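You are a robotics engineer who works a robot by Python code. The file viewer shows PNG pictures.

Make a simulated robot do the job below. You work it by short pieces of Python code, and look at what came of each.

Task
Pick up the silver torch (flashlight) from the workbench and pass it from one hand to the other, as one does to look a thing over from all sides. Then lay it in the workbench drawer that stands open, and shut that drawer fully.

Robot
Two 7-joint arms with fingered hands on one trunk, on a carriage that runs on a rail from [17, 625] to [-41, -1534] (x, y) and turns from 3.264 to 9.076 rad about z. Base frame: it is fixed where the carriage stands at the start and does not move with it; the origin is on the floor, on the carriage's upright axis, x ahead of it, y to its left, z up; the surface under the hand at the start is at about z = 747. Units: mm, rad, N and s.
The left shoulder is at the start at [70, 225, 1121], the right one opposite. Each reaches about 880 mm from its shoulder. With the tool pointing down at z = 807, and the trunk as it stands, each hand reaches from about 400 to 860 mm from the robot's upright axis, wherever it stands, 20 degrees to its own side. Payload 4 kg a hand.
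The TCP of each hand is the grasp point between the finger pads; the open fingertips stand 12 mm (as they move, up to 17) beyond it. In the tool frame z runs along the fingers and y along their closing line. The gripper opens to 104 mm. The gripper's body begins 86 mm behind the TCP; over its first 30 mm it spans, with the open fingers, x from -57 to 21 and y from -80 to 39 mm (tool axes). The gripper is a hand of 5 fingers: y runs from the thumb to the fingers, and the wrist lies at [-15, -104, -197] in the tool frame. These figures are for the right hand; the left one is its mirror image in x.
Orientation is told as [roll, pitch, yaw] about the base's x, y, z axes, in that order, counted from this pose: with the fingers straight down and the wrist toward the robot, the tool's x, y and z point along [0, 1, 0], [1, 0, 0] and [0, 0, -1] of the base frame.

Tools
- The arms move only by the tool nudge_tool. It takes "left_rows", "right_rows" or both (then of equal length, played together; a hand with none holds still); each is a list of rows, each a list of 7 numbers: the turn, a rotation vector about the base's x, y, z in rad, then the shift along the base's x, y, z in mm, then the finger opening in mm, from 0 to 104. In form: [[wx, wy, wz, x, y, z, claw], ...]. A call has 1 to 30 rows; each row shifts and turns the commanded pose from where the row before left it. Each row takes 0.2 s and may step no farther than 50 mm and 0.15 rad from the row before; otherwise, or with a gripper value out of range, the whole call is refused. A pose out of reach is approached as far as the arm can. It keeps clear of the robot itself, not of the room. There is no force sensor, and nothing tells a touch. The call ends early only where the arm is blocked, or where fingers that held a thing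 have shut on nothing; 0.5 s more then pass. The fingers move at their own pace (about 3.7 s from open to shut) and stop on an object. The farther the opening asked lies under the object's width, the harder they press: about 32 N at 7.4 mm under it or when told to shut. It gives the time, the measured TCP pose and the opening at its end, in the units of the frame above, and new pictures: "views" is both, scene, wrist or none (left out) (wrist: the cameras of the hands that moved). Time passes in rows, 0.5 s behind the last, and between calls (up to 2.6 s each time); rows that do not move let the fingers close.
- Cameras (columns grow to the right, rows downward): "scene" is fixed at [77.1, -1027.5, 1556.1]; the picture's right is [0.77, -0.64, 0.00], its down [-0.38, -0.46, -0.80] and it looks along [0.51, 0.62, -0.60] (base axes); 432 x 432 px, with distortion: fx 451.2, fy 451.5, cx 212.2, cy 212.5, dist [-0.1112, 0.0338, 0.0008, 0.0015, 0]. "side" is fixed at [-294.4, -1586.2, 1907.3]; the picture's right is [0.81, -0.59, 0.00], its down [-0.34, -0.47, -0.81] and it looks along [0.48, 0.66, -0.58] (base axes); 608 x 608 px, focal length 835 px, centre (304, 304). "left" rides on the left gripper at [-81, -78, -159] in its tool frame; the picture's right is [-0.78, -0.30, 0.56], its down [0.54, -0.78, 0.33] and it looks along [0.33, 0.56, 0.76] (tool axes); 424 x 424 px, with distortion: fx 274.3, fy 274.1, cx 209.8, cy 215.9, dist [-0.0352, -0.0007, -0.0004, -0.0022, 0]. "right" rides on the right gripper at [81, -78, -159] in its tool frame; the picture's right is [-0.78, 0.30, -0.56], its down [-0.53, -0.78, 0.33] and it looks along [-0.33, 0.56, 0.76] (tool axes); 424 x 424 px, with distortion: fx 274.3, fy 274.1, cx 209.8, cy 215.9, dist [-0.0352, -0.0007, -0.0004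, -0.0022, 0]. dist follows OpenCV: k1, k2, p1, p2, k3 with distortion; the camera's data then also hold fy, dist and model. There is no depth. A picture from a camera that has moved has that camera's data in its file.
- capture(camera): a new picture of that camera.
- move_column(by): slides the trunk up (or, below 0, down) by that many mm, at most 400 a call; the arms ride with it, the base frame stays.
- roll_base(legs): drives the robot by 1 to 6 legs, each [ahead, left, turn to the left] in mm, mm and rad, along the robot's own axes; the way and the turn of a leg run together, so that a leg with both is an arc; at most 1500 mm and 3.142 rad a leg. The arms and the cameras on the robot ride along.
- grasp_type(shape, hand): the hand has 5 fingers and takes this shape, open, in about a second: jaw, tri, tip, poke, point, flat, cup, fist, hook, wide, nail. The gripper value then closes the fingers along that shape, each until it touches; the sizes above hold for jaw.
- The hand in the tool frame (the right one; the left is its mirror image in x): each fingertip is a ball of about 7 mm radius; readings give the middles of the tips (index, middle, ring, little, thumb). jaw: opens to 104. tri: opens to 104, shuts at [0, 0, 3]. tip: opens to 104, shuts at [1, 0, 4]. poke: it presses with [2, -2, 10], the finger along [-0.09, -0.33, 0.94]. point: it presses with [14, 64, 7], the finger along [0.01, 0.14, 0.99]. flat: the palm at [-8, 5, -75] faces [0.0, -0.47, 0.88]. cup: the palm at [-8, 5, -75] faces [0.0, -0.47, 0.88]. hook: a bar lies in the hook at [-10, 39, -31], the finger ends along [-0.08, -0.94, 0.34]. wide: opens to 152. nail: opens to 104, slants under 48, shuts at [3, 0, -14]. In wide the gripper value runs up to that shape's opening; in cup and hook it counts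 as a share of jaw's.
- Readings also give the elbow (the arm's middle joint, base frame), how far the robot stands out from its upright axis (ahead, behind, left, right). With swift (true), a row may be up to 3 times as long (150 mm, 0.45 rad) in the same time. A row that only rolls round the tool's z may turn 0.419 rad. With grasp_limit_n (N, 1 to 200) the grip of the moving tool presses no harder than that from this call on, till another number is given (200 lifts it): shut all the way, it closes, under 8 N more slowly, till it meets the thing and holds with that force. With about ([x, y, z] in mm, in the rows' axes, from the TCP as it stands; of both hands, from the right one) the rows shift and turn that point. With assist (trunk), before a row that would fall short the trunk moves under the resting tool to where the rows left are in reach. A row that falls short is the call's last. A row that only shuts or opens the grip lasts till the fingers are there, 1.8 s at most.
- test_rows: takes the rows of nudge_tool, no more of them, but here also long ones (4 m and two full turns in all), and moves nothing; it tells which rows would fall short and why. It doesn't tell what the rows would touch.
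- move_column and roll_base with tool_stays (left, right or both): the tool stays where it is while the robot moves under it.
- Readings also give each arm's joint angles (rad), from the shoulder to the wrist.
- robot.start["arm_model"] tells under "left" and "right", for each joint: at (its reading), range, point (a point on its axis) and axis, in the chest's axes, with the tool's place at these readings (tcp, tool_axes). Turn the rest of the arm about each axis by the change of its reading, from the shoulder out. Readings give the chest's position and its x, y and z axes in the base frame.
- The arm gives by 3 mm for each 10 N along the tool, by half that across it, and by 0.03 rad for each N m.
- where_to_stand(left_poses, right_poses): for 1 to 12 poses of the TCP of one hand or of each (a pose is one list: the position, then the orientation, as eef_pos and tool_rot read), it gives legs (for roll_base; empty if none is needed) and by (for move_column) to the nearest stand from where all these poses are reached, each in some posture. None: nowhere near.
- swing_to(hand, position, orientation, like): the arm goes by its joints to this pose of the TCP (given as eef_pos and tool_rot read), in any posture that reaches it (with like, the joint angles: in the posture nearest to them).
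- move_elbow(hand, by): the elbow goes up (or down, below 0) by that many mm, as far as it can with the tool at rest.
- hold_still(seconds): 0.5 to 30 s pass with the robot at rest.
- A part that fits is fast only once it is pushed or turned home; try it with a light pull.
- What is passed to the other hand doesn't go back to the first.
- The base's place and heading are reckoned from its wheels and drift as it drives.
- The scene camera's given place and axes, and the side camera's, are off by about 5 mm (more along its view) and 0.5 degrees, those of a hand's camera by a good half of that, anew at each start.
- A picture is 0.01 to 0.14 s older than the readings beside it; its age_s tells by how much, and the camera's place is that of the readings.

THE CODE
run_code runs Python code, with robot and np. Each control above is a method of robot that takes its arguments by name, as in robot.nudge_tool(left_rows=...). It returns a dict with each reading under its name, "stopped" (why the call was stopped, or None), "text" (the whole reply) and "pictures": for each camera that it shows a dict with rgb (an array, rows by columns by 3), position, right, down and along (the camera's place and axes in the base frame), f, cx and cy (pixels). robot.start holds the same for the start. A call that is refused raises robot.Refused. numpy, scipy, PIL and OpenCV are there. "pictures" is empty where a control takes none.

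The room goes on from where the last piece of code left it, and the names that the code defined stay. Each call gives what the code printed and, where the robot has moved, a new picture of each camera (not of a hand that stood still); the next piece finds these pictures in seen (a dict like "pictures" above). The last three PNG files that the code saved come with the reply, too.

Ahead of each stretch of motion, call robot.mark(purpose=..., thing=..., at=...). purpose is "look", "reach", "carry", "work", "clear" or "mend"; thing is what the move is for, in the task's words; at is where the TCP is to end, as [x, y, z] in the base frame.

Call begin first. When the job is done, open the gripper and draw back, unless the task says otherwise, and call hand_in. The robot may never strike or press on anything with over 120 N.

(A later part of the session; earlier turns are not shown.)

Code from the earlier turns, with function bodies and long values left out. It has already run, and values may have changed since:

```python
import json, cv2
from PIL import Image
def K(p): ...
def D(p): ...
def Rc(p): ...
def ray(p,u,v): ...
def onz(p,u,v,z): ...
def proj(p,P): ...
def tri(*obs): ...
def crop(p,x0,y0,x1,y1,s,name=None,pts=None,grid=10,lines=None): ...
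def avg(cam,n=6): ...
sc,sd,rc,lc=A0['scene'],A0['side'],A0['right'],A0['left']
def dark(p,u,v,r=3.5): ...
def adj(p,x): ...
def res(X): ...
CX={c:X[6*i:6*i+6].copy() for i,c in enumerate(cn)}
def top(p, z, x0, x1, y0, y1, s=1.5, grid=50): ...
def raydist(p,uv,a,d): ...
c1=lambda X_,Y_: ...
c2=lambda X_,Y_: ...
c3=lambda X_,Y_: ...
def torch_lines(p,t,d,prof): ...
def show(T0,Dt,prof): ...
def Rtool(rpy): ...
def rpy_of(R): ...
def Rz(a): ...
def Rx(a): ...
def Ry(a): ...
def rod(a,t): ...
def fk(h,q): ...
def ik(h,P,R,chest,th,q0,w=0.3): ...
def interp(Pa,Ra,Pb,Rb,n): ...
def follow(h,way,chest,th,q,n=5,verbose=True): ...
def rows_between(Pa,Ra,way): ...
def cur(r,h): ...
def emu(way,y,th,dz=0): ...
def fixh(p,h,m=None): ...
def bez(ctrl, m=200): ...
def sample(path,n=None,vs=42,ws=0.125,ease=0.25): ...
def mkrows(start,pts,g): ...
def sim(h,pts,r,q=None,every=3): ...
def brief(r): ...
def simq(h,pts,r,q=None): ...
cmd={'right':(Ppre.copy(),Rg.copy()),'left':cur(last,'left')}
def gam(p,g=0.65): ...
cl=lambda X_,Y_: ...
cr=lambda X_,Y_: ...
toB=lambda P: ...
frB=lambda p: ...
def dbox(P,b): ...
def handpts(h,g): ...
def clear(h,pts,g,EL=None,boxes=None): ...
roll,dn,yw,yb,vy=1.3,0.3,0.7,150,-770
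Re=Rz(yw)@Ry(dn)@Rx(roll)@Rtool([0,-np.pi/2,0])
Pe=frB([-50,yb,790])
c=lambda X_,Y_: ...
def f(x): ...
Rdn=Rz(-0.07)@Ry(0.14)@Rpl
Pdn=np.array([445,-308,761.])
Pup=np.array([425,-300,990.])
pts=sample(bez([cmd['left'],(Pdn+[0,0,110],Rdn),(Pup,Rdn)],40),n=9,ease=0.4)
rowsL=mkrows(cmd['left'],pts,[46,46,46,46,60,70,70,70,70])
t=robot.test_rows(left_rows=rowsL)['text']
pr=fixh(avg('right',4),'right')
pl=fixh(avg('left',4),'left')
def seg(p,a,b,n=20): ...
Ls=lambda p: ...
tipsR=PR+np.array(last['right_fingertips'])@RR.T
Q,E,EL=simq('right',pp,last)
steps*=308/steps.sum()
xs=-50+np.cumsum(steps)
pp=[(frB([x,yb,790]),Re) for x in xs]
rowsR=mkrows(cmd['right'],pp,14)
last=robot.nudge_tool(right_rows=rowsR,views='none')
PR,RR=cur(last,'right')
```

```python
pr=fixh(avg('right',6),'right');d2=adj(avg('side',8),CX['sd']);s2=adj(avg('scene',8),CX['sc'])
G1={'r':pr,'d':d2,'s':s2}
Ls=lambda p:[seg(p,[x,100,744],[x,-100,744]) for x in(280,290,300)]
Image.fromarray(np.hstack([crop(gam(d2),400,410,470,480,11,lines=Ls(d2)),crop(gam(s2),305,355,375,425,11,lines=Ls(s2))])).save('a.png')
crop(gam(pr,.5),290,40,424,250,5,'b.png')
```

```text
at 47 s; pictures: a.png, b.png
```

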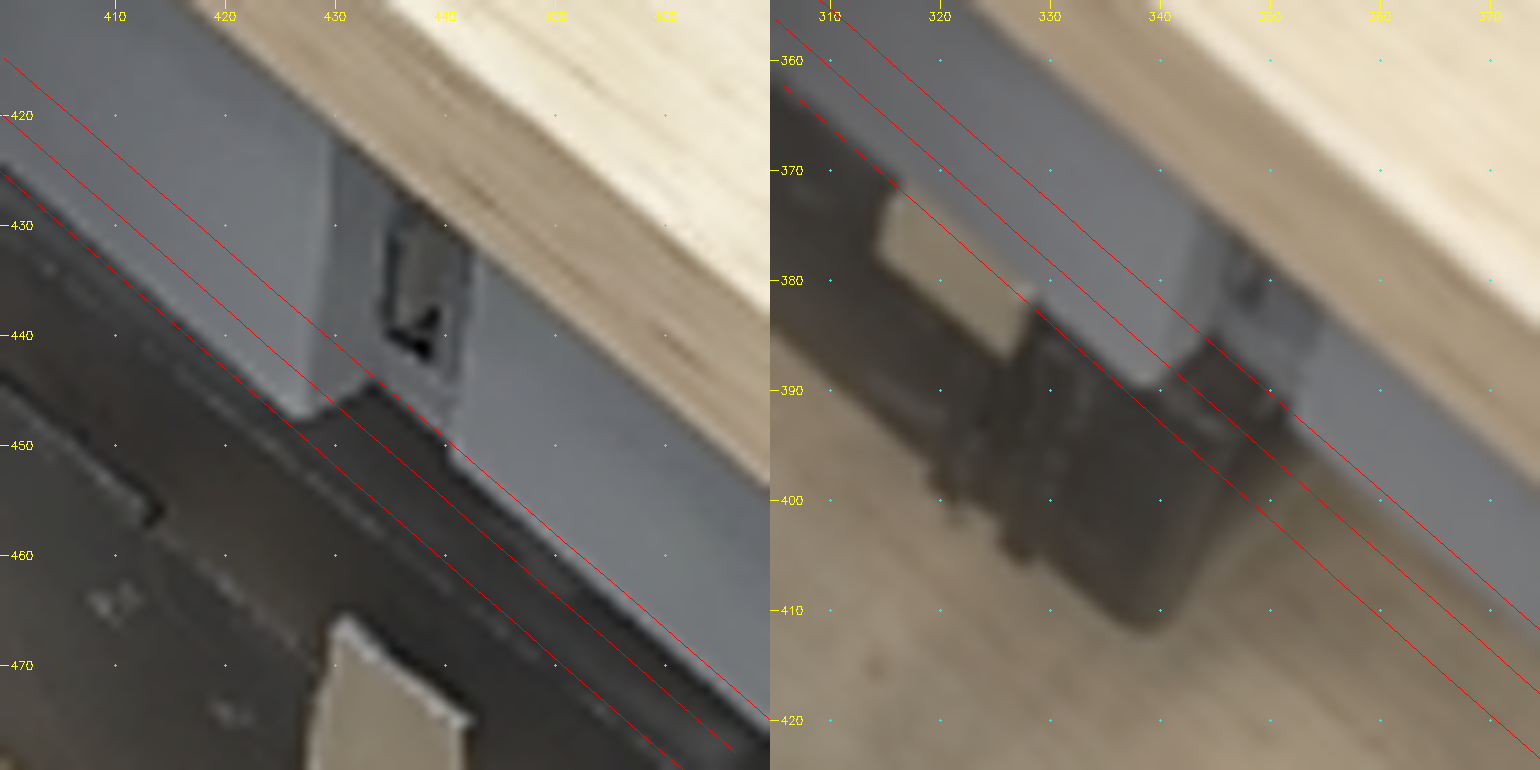

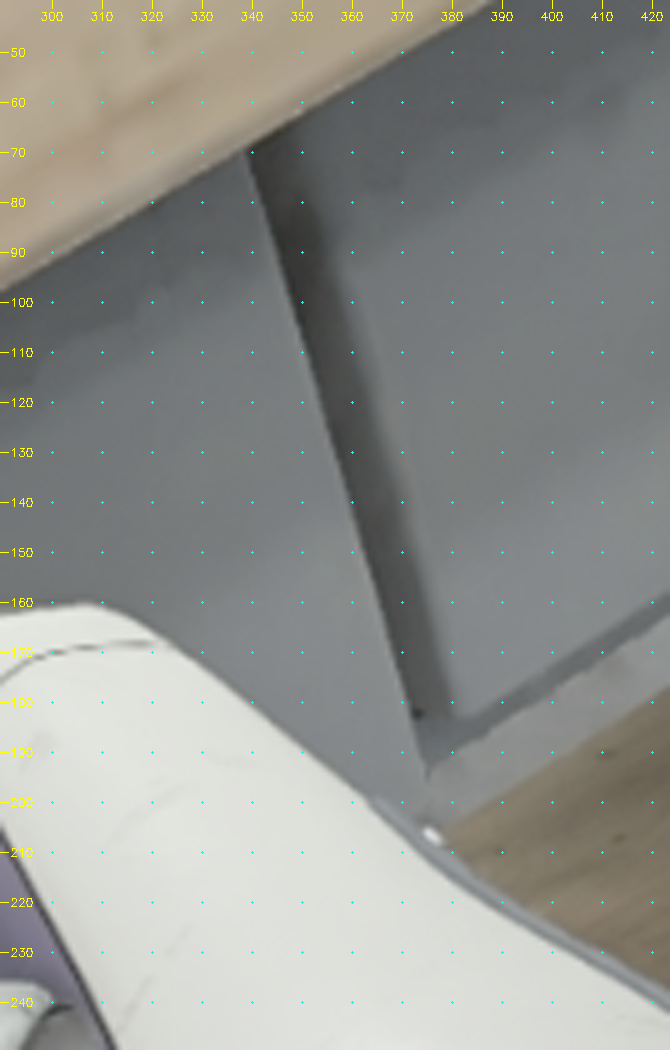

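```python
pp=[(frB([x,yb,790]),Re) for x in(262,267,271,274,277,279)]
rowsR=mkrows(cmd['right'],pp,14)
robot.mark(purpose='work',thing='workbench drawer',at=[float(v) for v in pp[-1][0]])
last=robot.nudge_tool(right_rows=rowsR,views='none');brief(last)
if not last['stopped']: cmd['right']=pp[-1]
PR,RR=cur(last,'right');print(toB(PR),toB(PR+np.array(last['right_fingertips'])@RR.T))
pr=fixh(avg('right',6),'right');d2=adj(avg('side',8),CX['sd']);s2=adj(avg('scene',8),CX['sc'])
G2={'r':pr,'d':d2,'s':s2}
Ls=lambda p:[seg(p,[x,100,744],[x,-100,744]) for x in(290,)]
Image.fromarray(np.hstack([crop(gam(d2),400,410,470,480,11,lines=Ls(d2)),crop(gam(s2),305,355,375,425,11,lines=Ls(s2))])).save('a.png')
crop(gam(pr,.5),290,40,424,250,5,'b.png')
```

```text
stopped None
time_s 48.3
left_eef_pos [423.8, -302.0, 988.9]
left_tool_rot [-0.141, -0.003, -1.667]
left_grip_width 66.8
left_fingertips [[-5.9, 42.1, 4.3], [10.8, 41.5, 4.2], [28.7, 42.5, 1.2], [42.5, 41.3, -13.3], [0.0, -42.0, 3.6]]
left_joint angles [1.056, 0.147, -1.141, 1.532, 1.552, -1.445, -0.674]
left_elbow [273.1, 35.6, 1104.3]
right_eef_pos [573.5, -656.3, 791.6]
right_tool_rot [1.261, -0.258, -0.792]
right_grip_width 11.5
right_fingertips [[5.6, 14.1, 4.8], [-10.9, 10.9, 2.7], [-26.6, 14.5, 1.2], [-42.3, 17.3, -10.6], [0.1, -15.0, 2.9]]
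right_joint angles [0.183, 1.108, -1.311, 1.307, 1.792, 1.112, 0.874]
right_elbow [242.5, -786.5, 1098.4]
chest position [-10.1, -317.7, 1261.7]
NEW right joints allow a turn about the tool's z of [3.491, -1.222]
[275.637 149.456 791.6  ] [[289.105 145.221 798.94 ]
 [284.776 139.631 783.548]
 [285.647 130.175 770.451]
 [278.584 114.737 760.186]
 [267.259 161.379 787.01 ]]
at 48 s; pictures: scene, right, side, a.png, b.png
```

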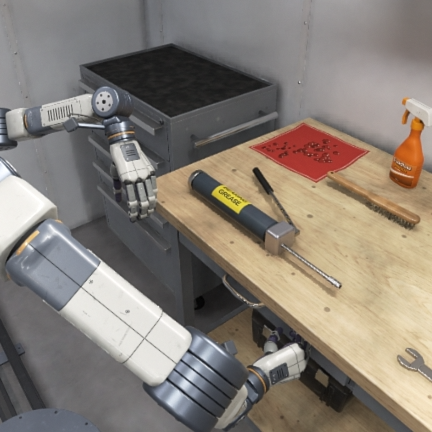

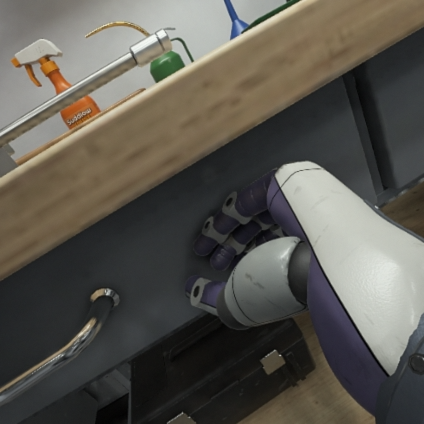

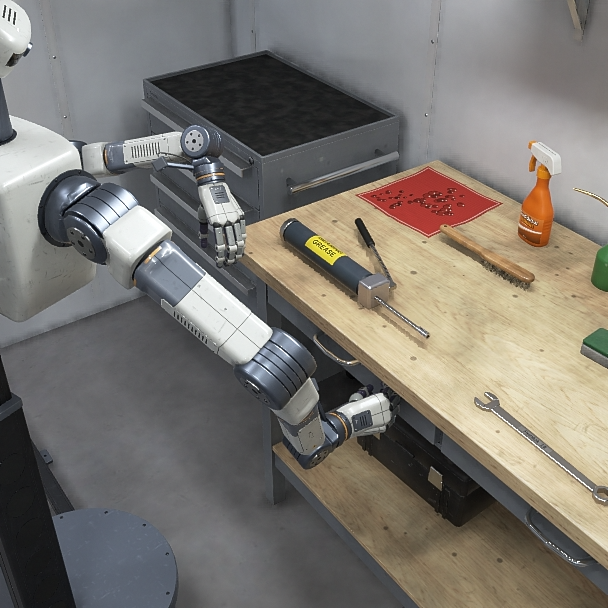

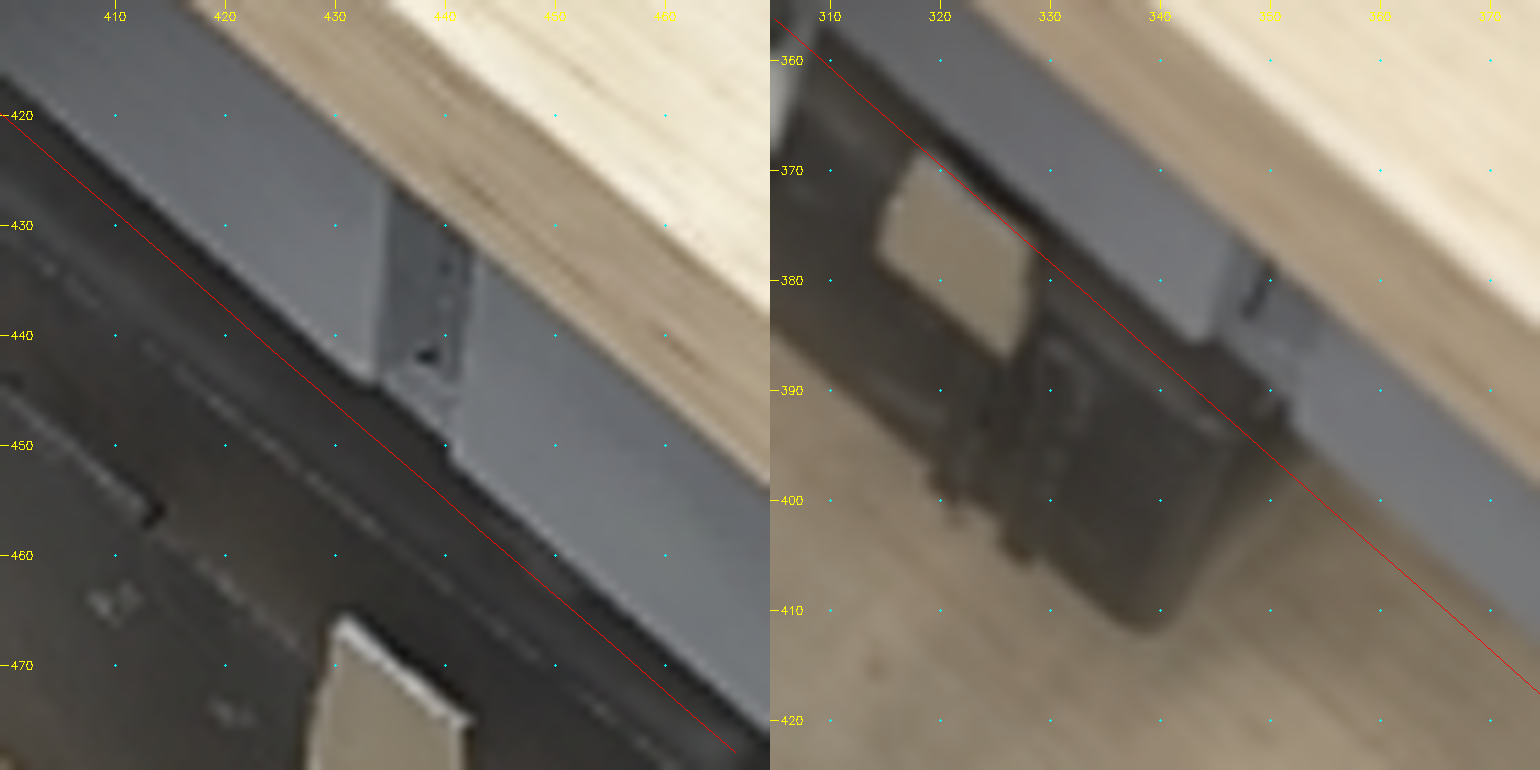

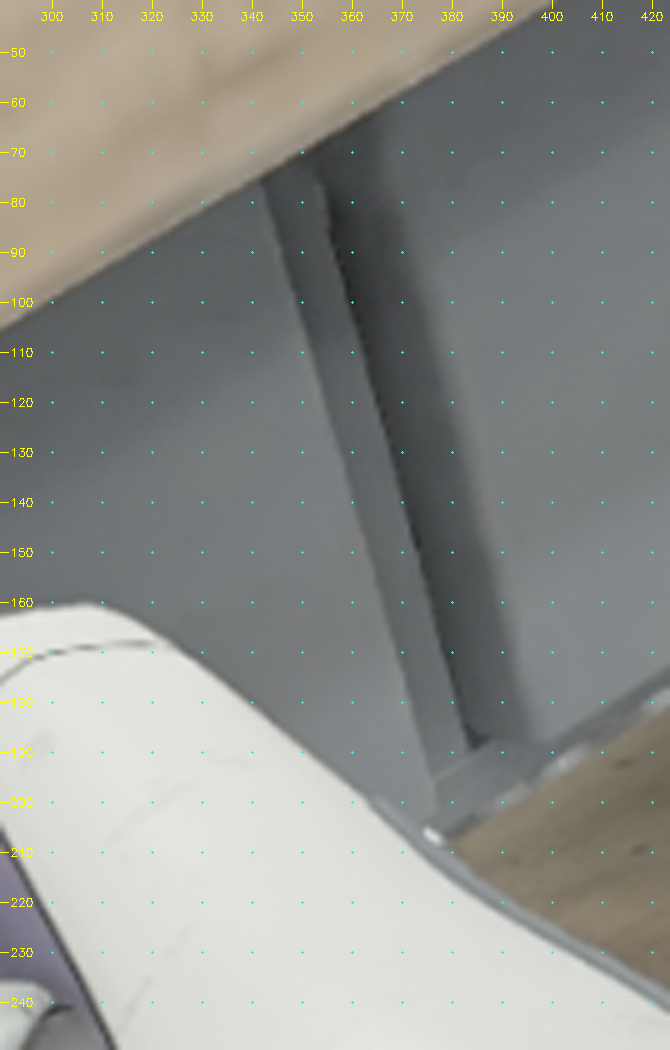

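```python
Pb=frB([130,yb,800])
pts=sample(bez([cmd['right'],(frB([200,yb,790]),Re),(Pb,Re)],30),n=8,ease=0.4)
rowsR=mkrows(cmd['right'],pts,[14,14,70,70,70,70,70,70])
robot.mark(purpose='clear',thing='workbench drawer',at=[float(v) for v in Pb])
last=robot.nudge_tool(right_rows=rowsR,views='none');brief(last)
pr=fixh(avg('right',6),'right');d2=adj(avg('side',8),CX['sd']);s2=adj(avg('scene',8),CX['sc'])
def edge_x(p,ys):
    g=p['rgb'].astype(np.float32).mean(2);xs=np.arange(270,312,0.25);pf=[]
    for y_ in ys:
        uv=proj(p,np.array([frB([x,y_,744]) for x in xs])).astype(np.float32)
        pf.append(cv2.remap(g,uv[None,:,0].copy(),uv[None,:,1].copy(),cv2.INTER_LINEAR)[0])
    d=np.gradient(np.mean(pf,0));i=d.argmax();w=np.clip(d[max(i-10,0):i+11],0,None)
    return round(float((w*xs[max(i-10,0):i+11]).sum()/w.sum()),2)
for nm,p in(('before',G1['d']),('pressed',G2['d']),('now',d2)): print(nm,'drawer',edge_x(p,np.arange(8,70,2)),'neighbour',edge_x(p,np.arange(-90,-28,2)))
Image.fromarray(np.hstack([crop(gam(d2),400,410,470,480,11,lines=Ls(d2)),crop(gam(s2),305,355,375,425,11,lines=Ls(s2))])).save('a.png')
Image.fromarray(np.hstack([crop(sd,260,130,608,520,2,grid=0),crop(d2,260,130,608,520,2,grid=0)])).save('b.png')
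```

```text
stopped None
time_s 50.4
left_eef_pos [424.8, -300.4, 988.3]
left_tool_rot [-0.141, -0.003, -1.667]
left_grip_width 66.8
left_fingertips [[-5.9, 42.1, 4.3], [10.8, 41.5, 4.2], [28.7, 42.5, 1.2], [42.5, 41.3, -13.3], [0.0, -42.0, 3.6]]
left_joint angles [1.058, 0.147, -1.14, 1.532, 1.553, -1.447, -0.672]
left_elbow [273.0, 32.9, 1099.3]
right_eef_pos [425.4, -651.2, 800.9]
right_tool_rot [1.26, -0.258, -0.79]
right_grip_width 72.9
right_fingertips [[5.7, 41.7, 4.1], [-10.6, 41.6, 4.4], [-27.2, 43.4, 0.7], [-42.1, 44.5, -12.6], [-0.1, -42.5, 2.5]]
right_joint angles [-0.073, 1.208, -1.389, 1.597, 1.777, 1.464, 0.775]
right_elbow [203.8, -814.9, 1120.8]
chest position [-8.1, -319.2, 1260.4]
NEW right joints allow a turn about the tool's z of [1.745, -4.014]
before drawer 281.95 neighbour 297.4
pressed drawer 297.21 neighbour 297.41
now drawer 297.21 neighbour 297.41
at 50 s; pictures: scene, right, side, a.png, b.png
```

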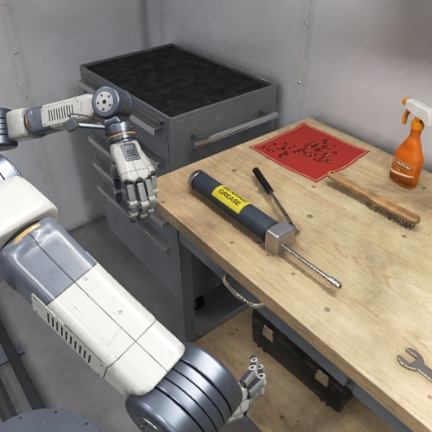

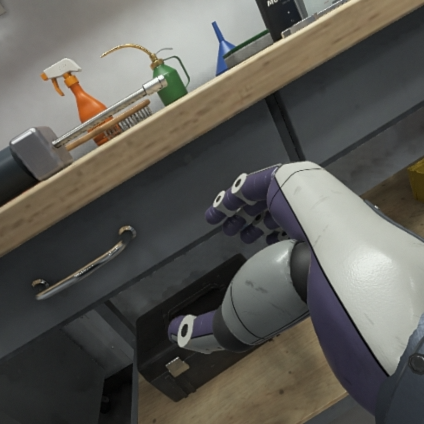

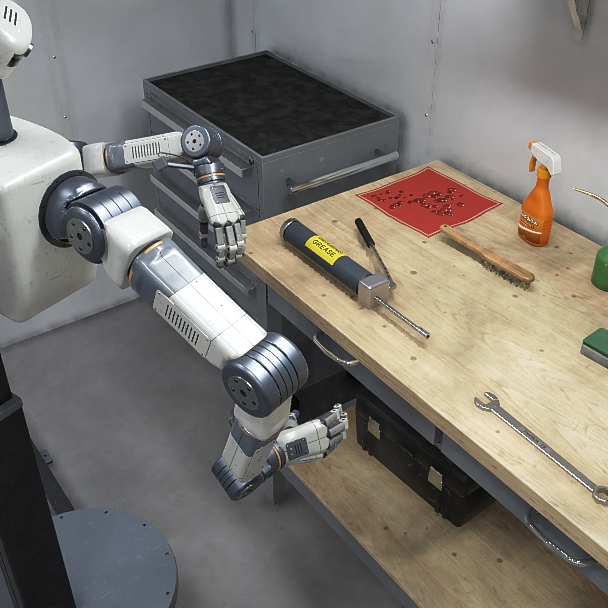

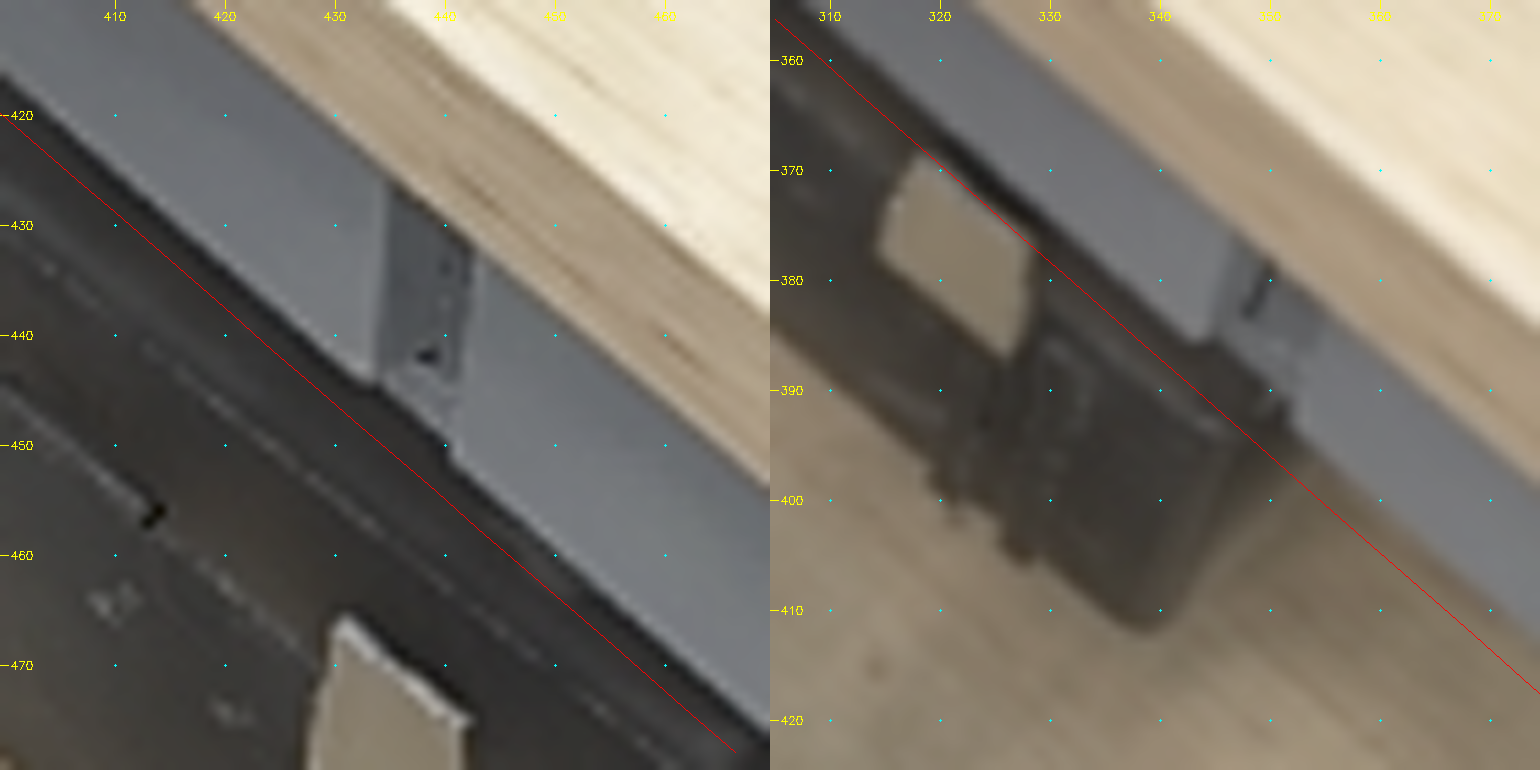

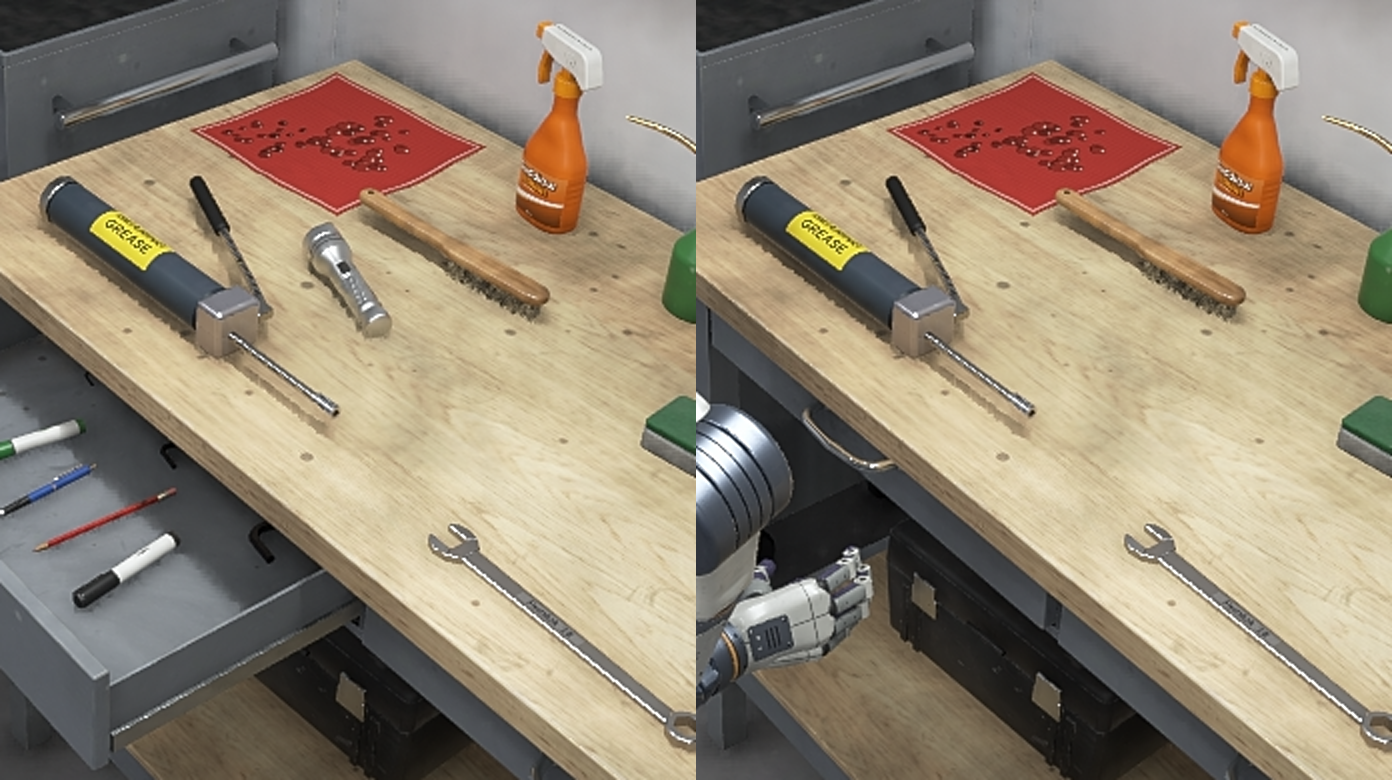

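Request:
hand_in()

```text
Handed in.
```

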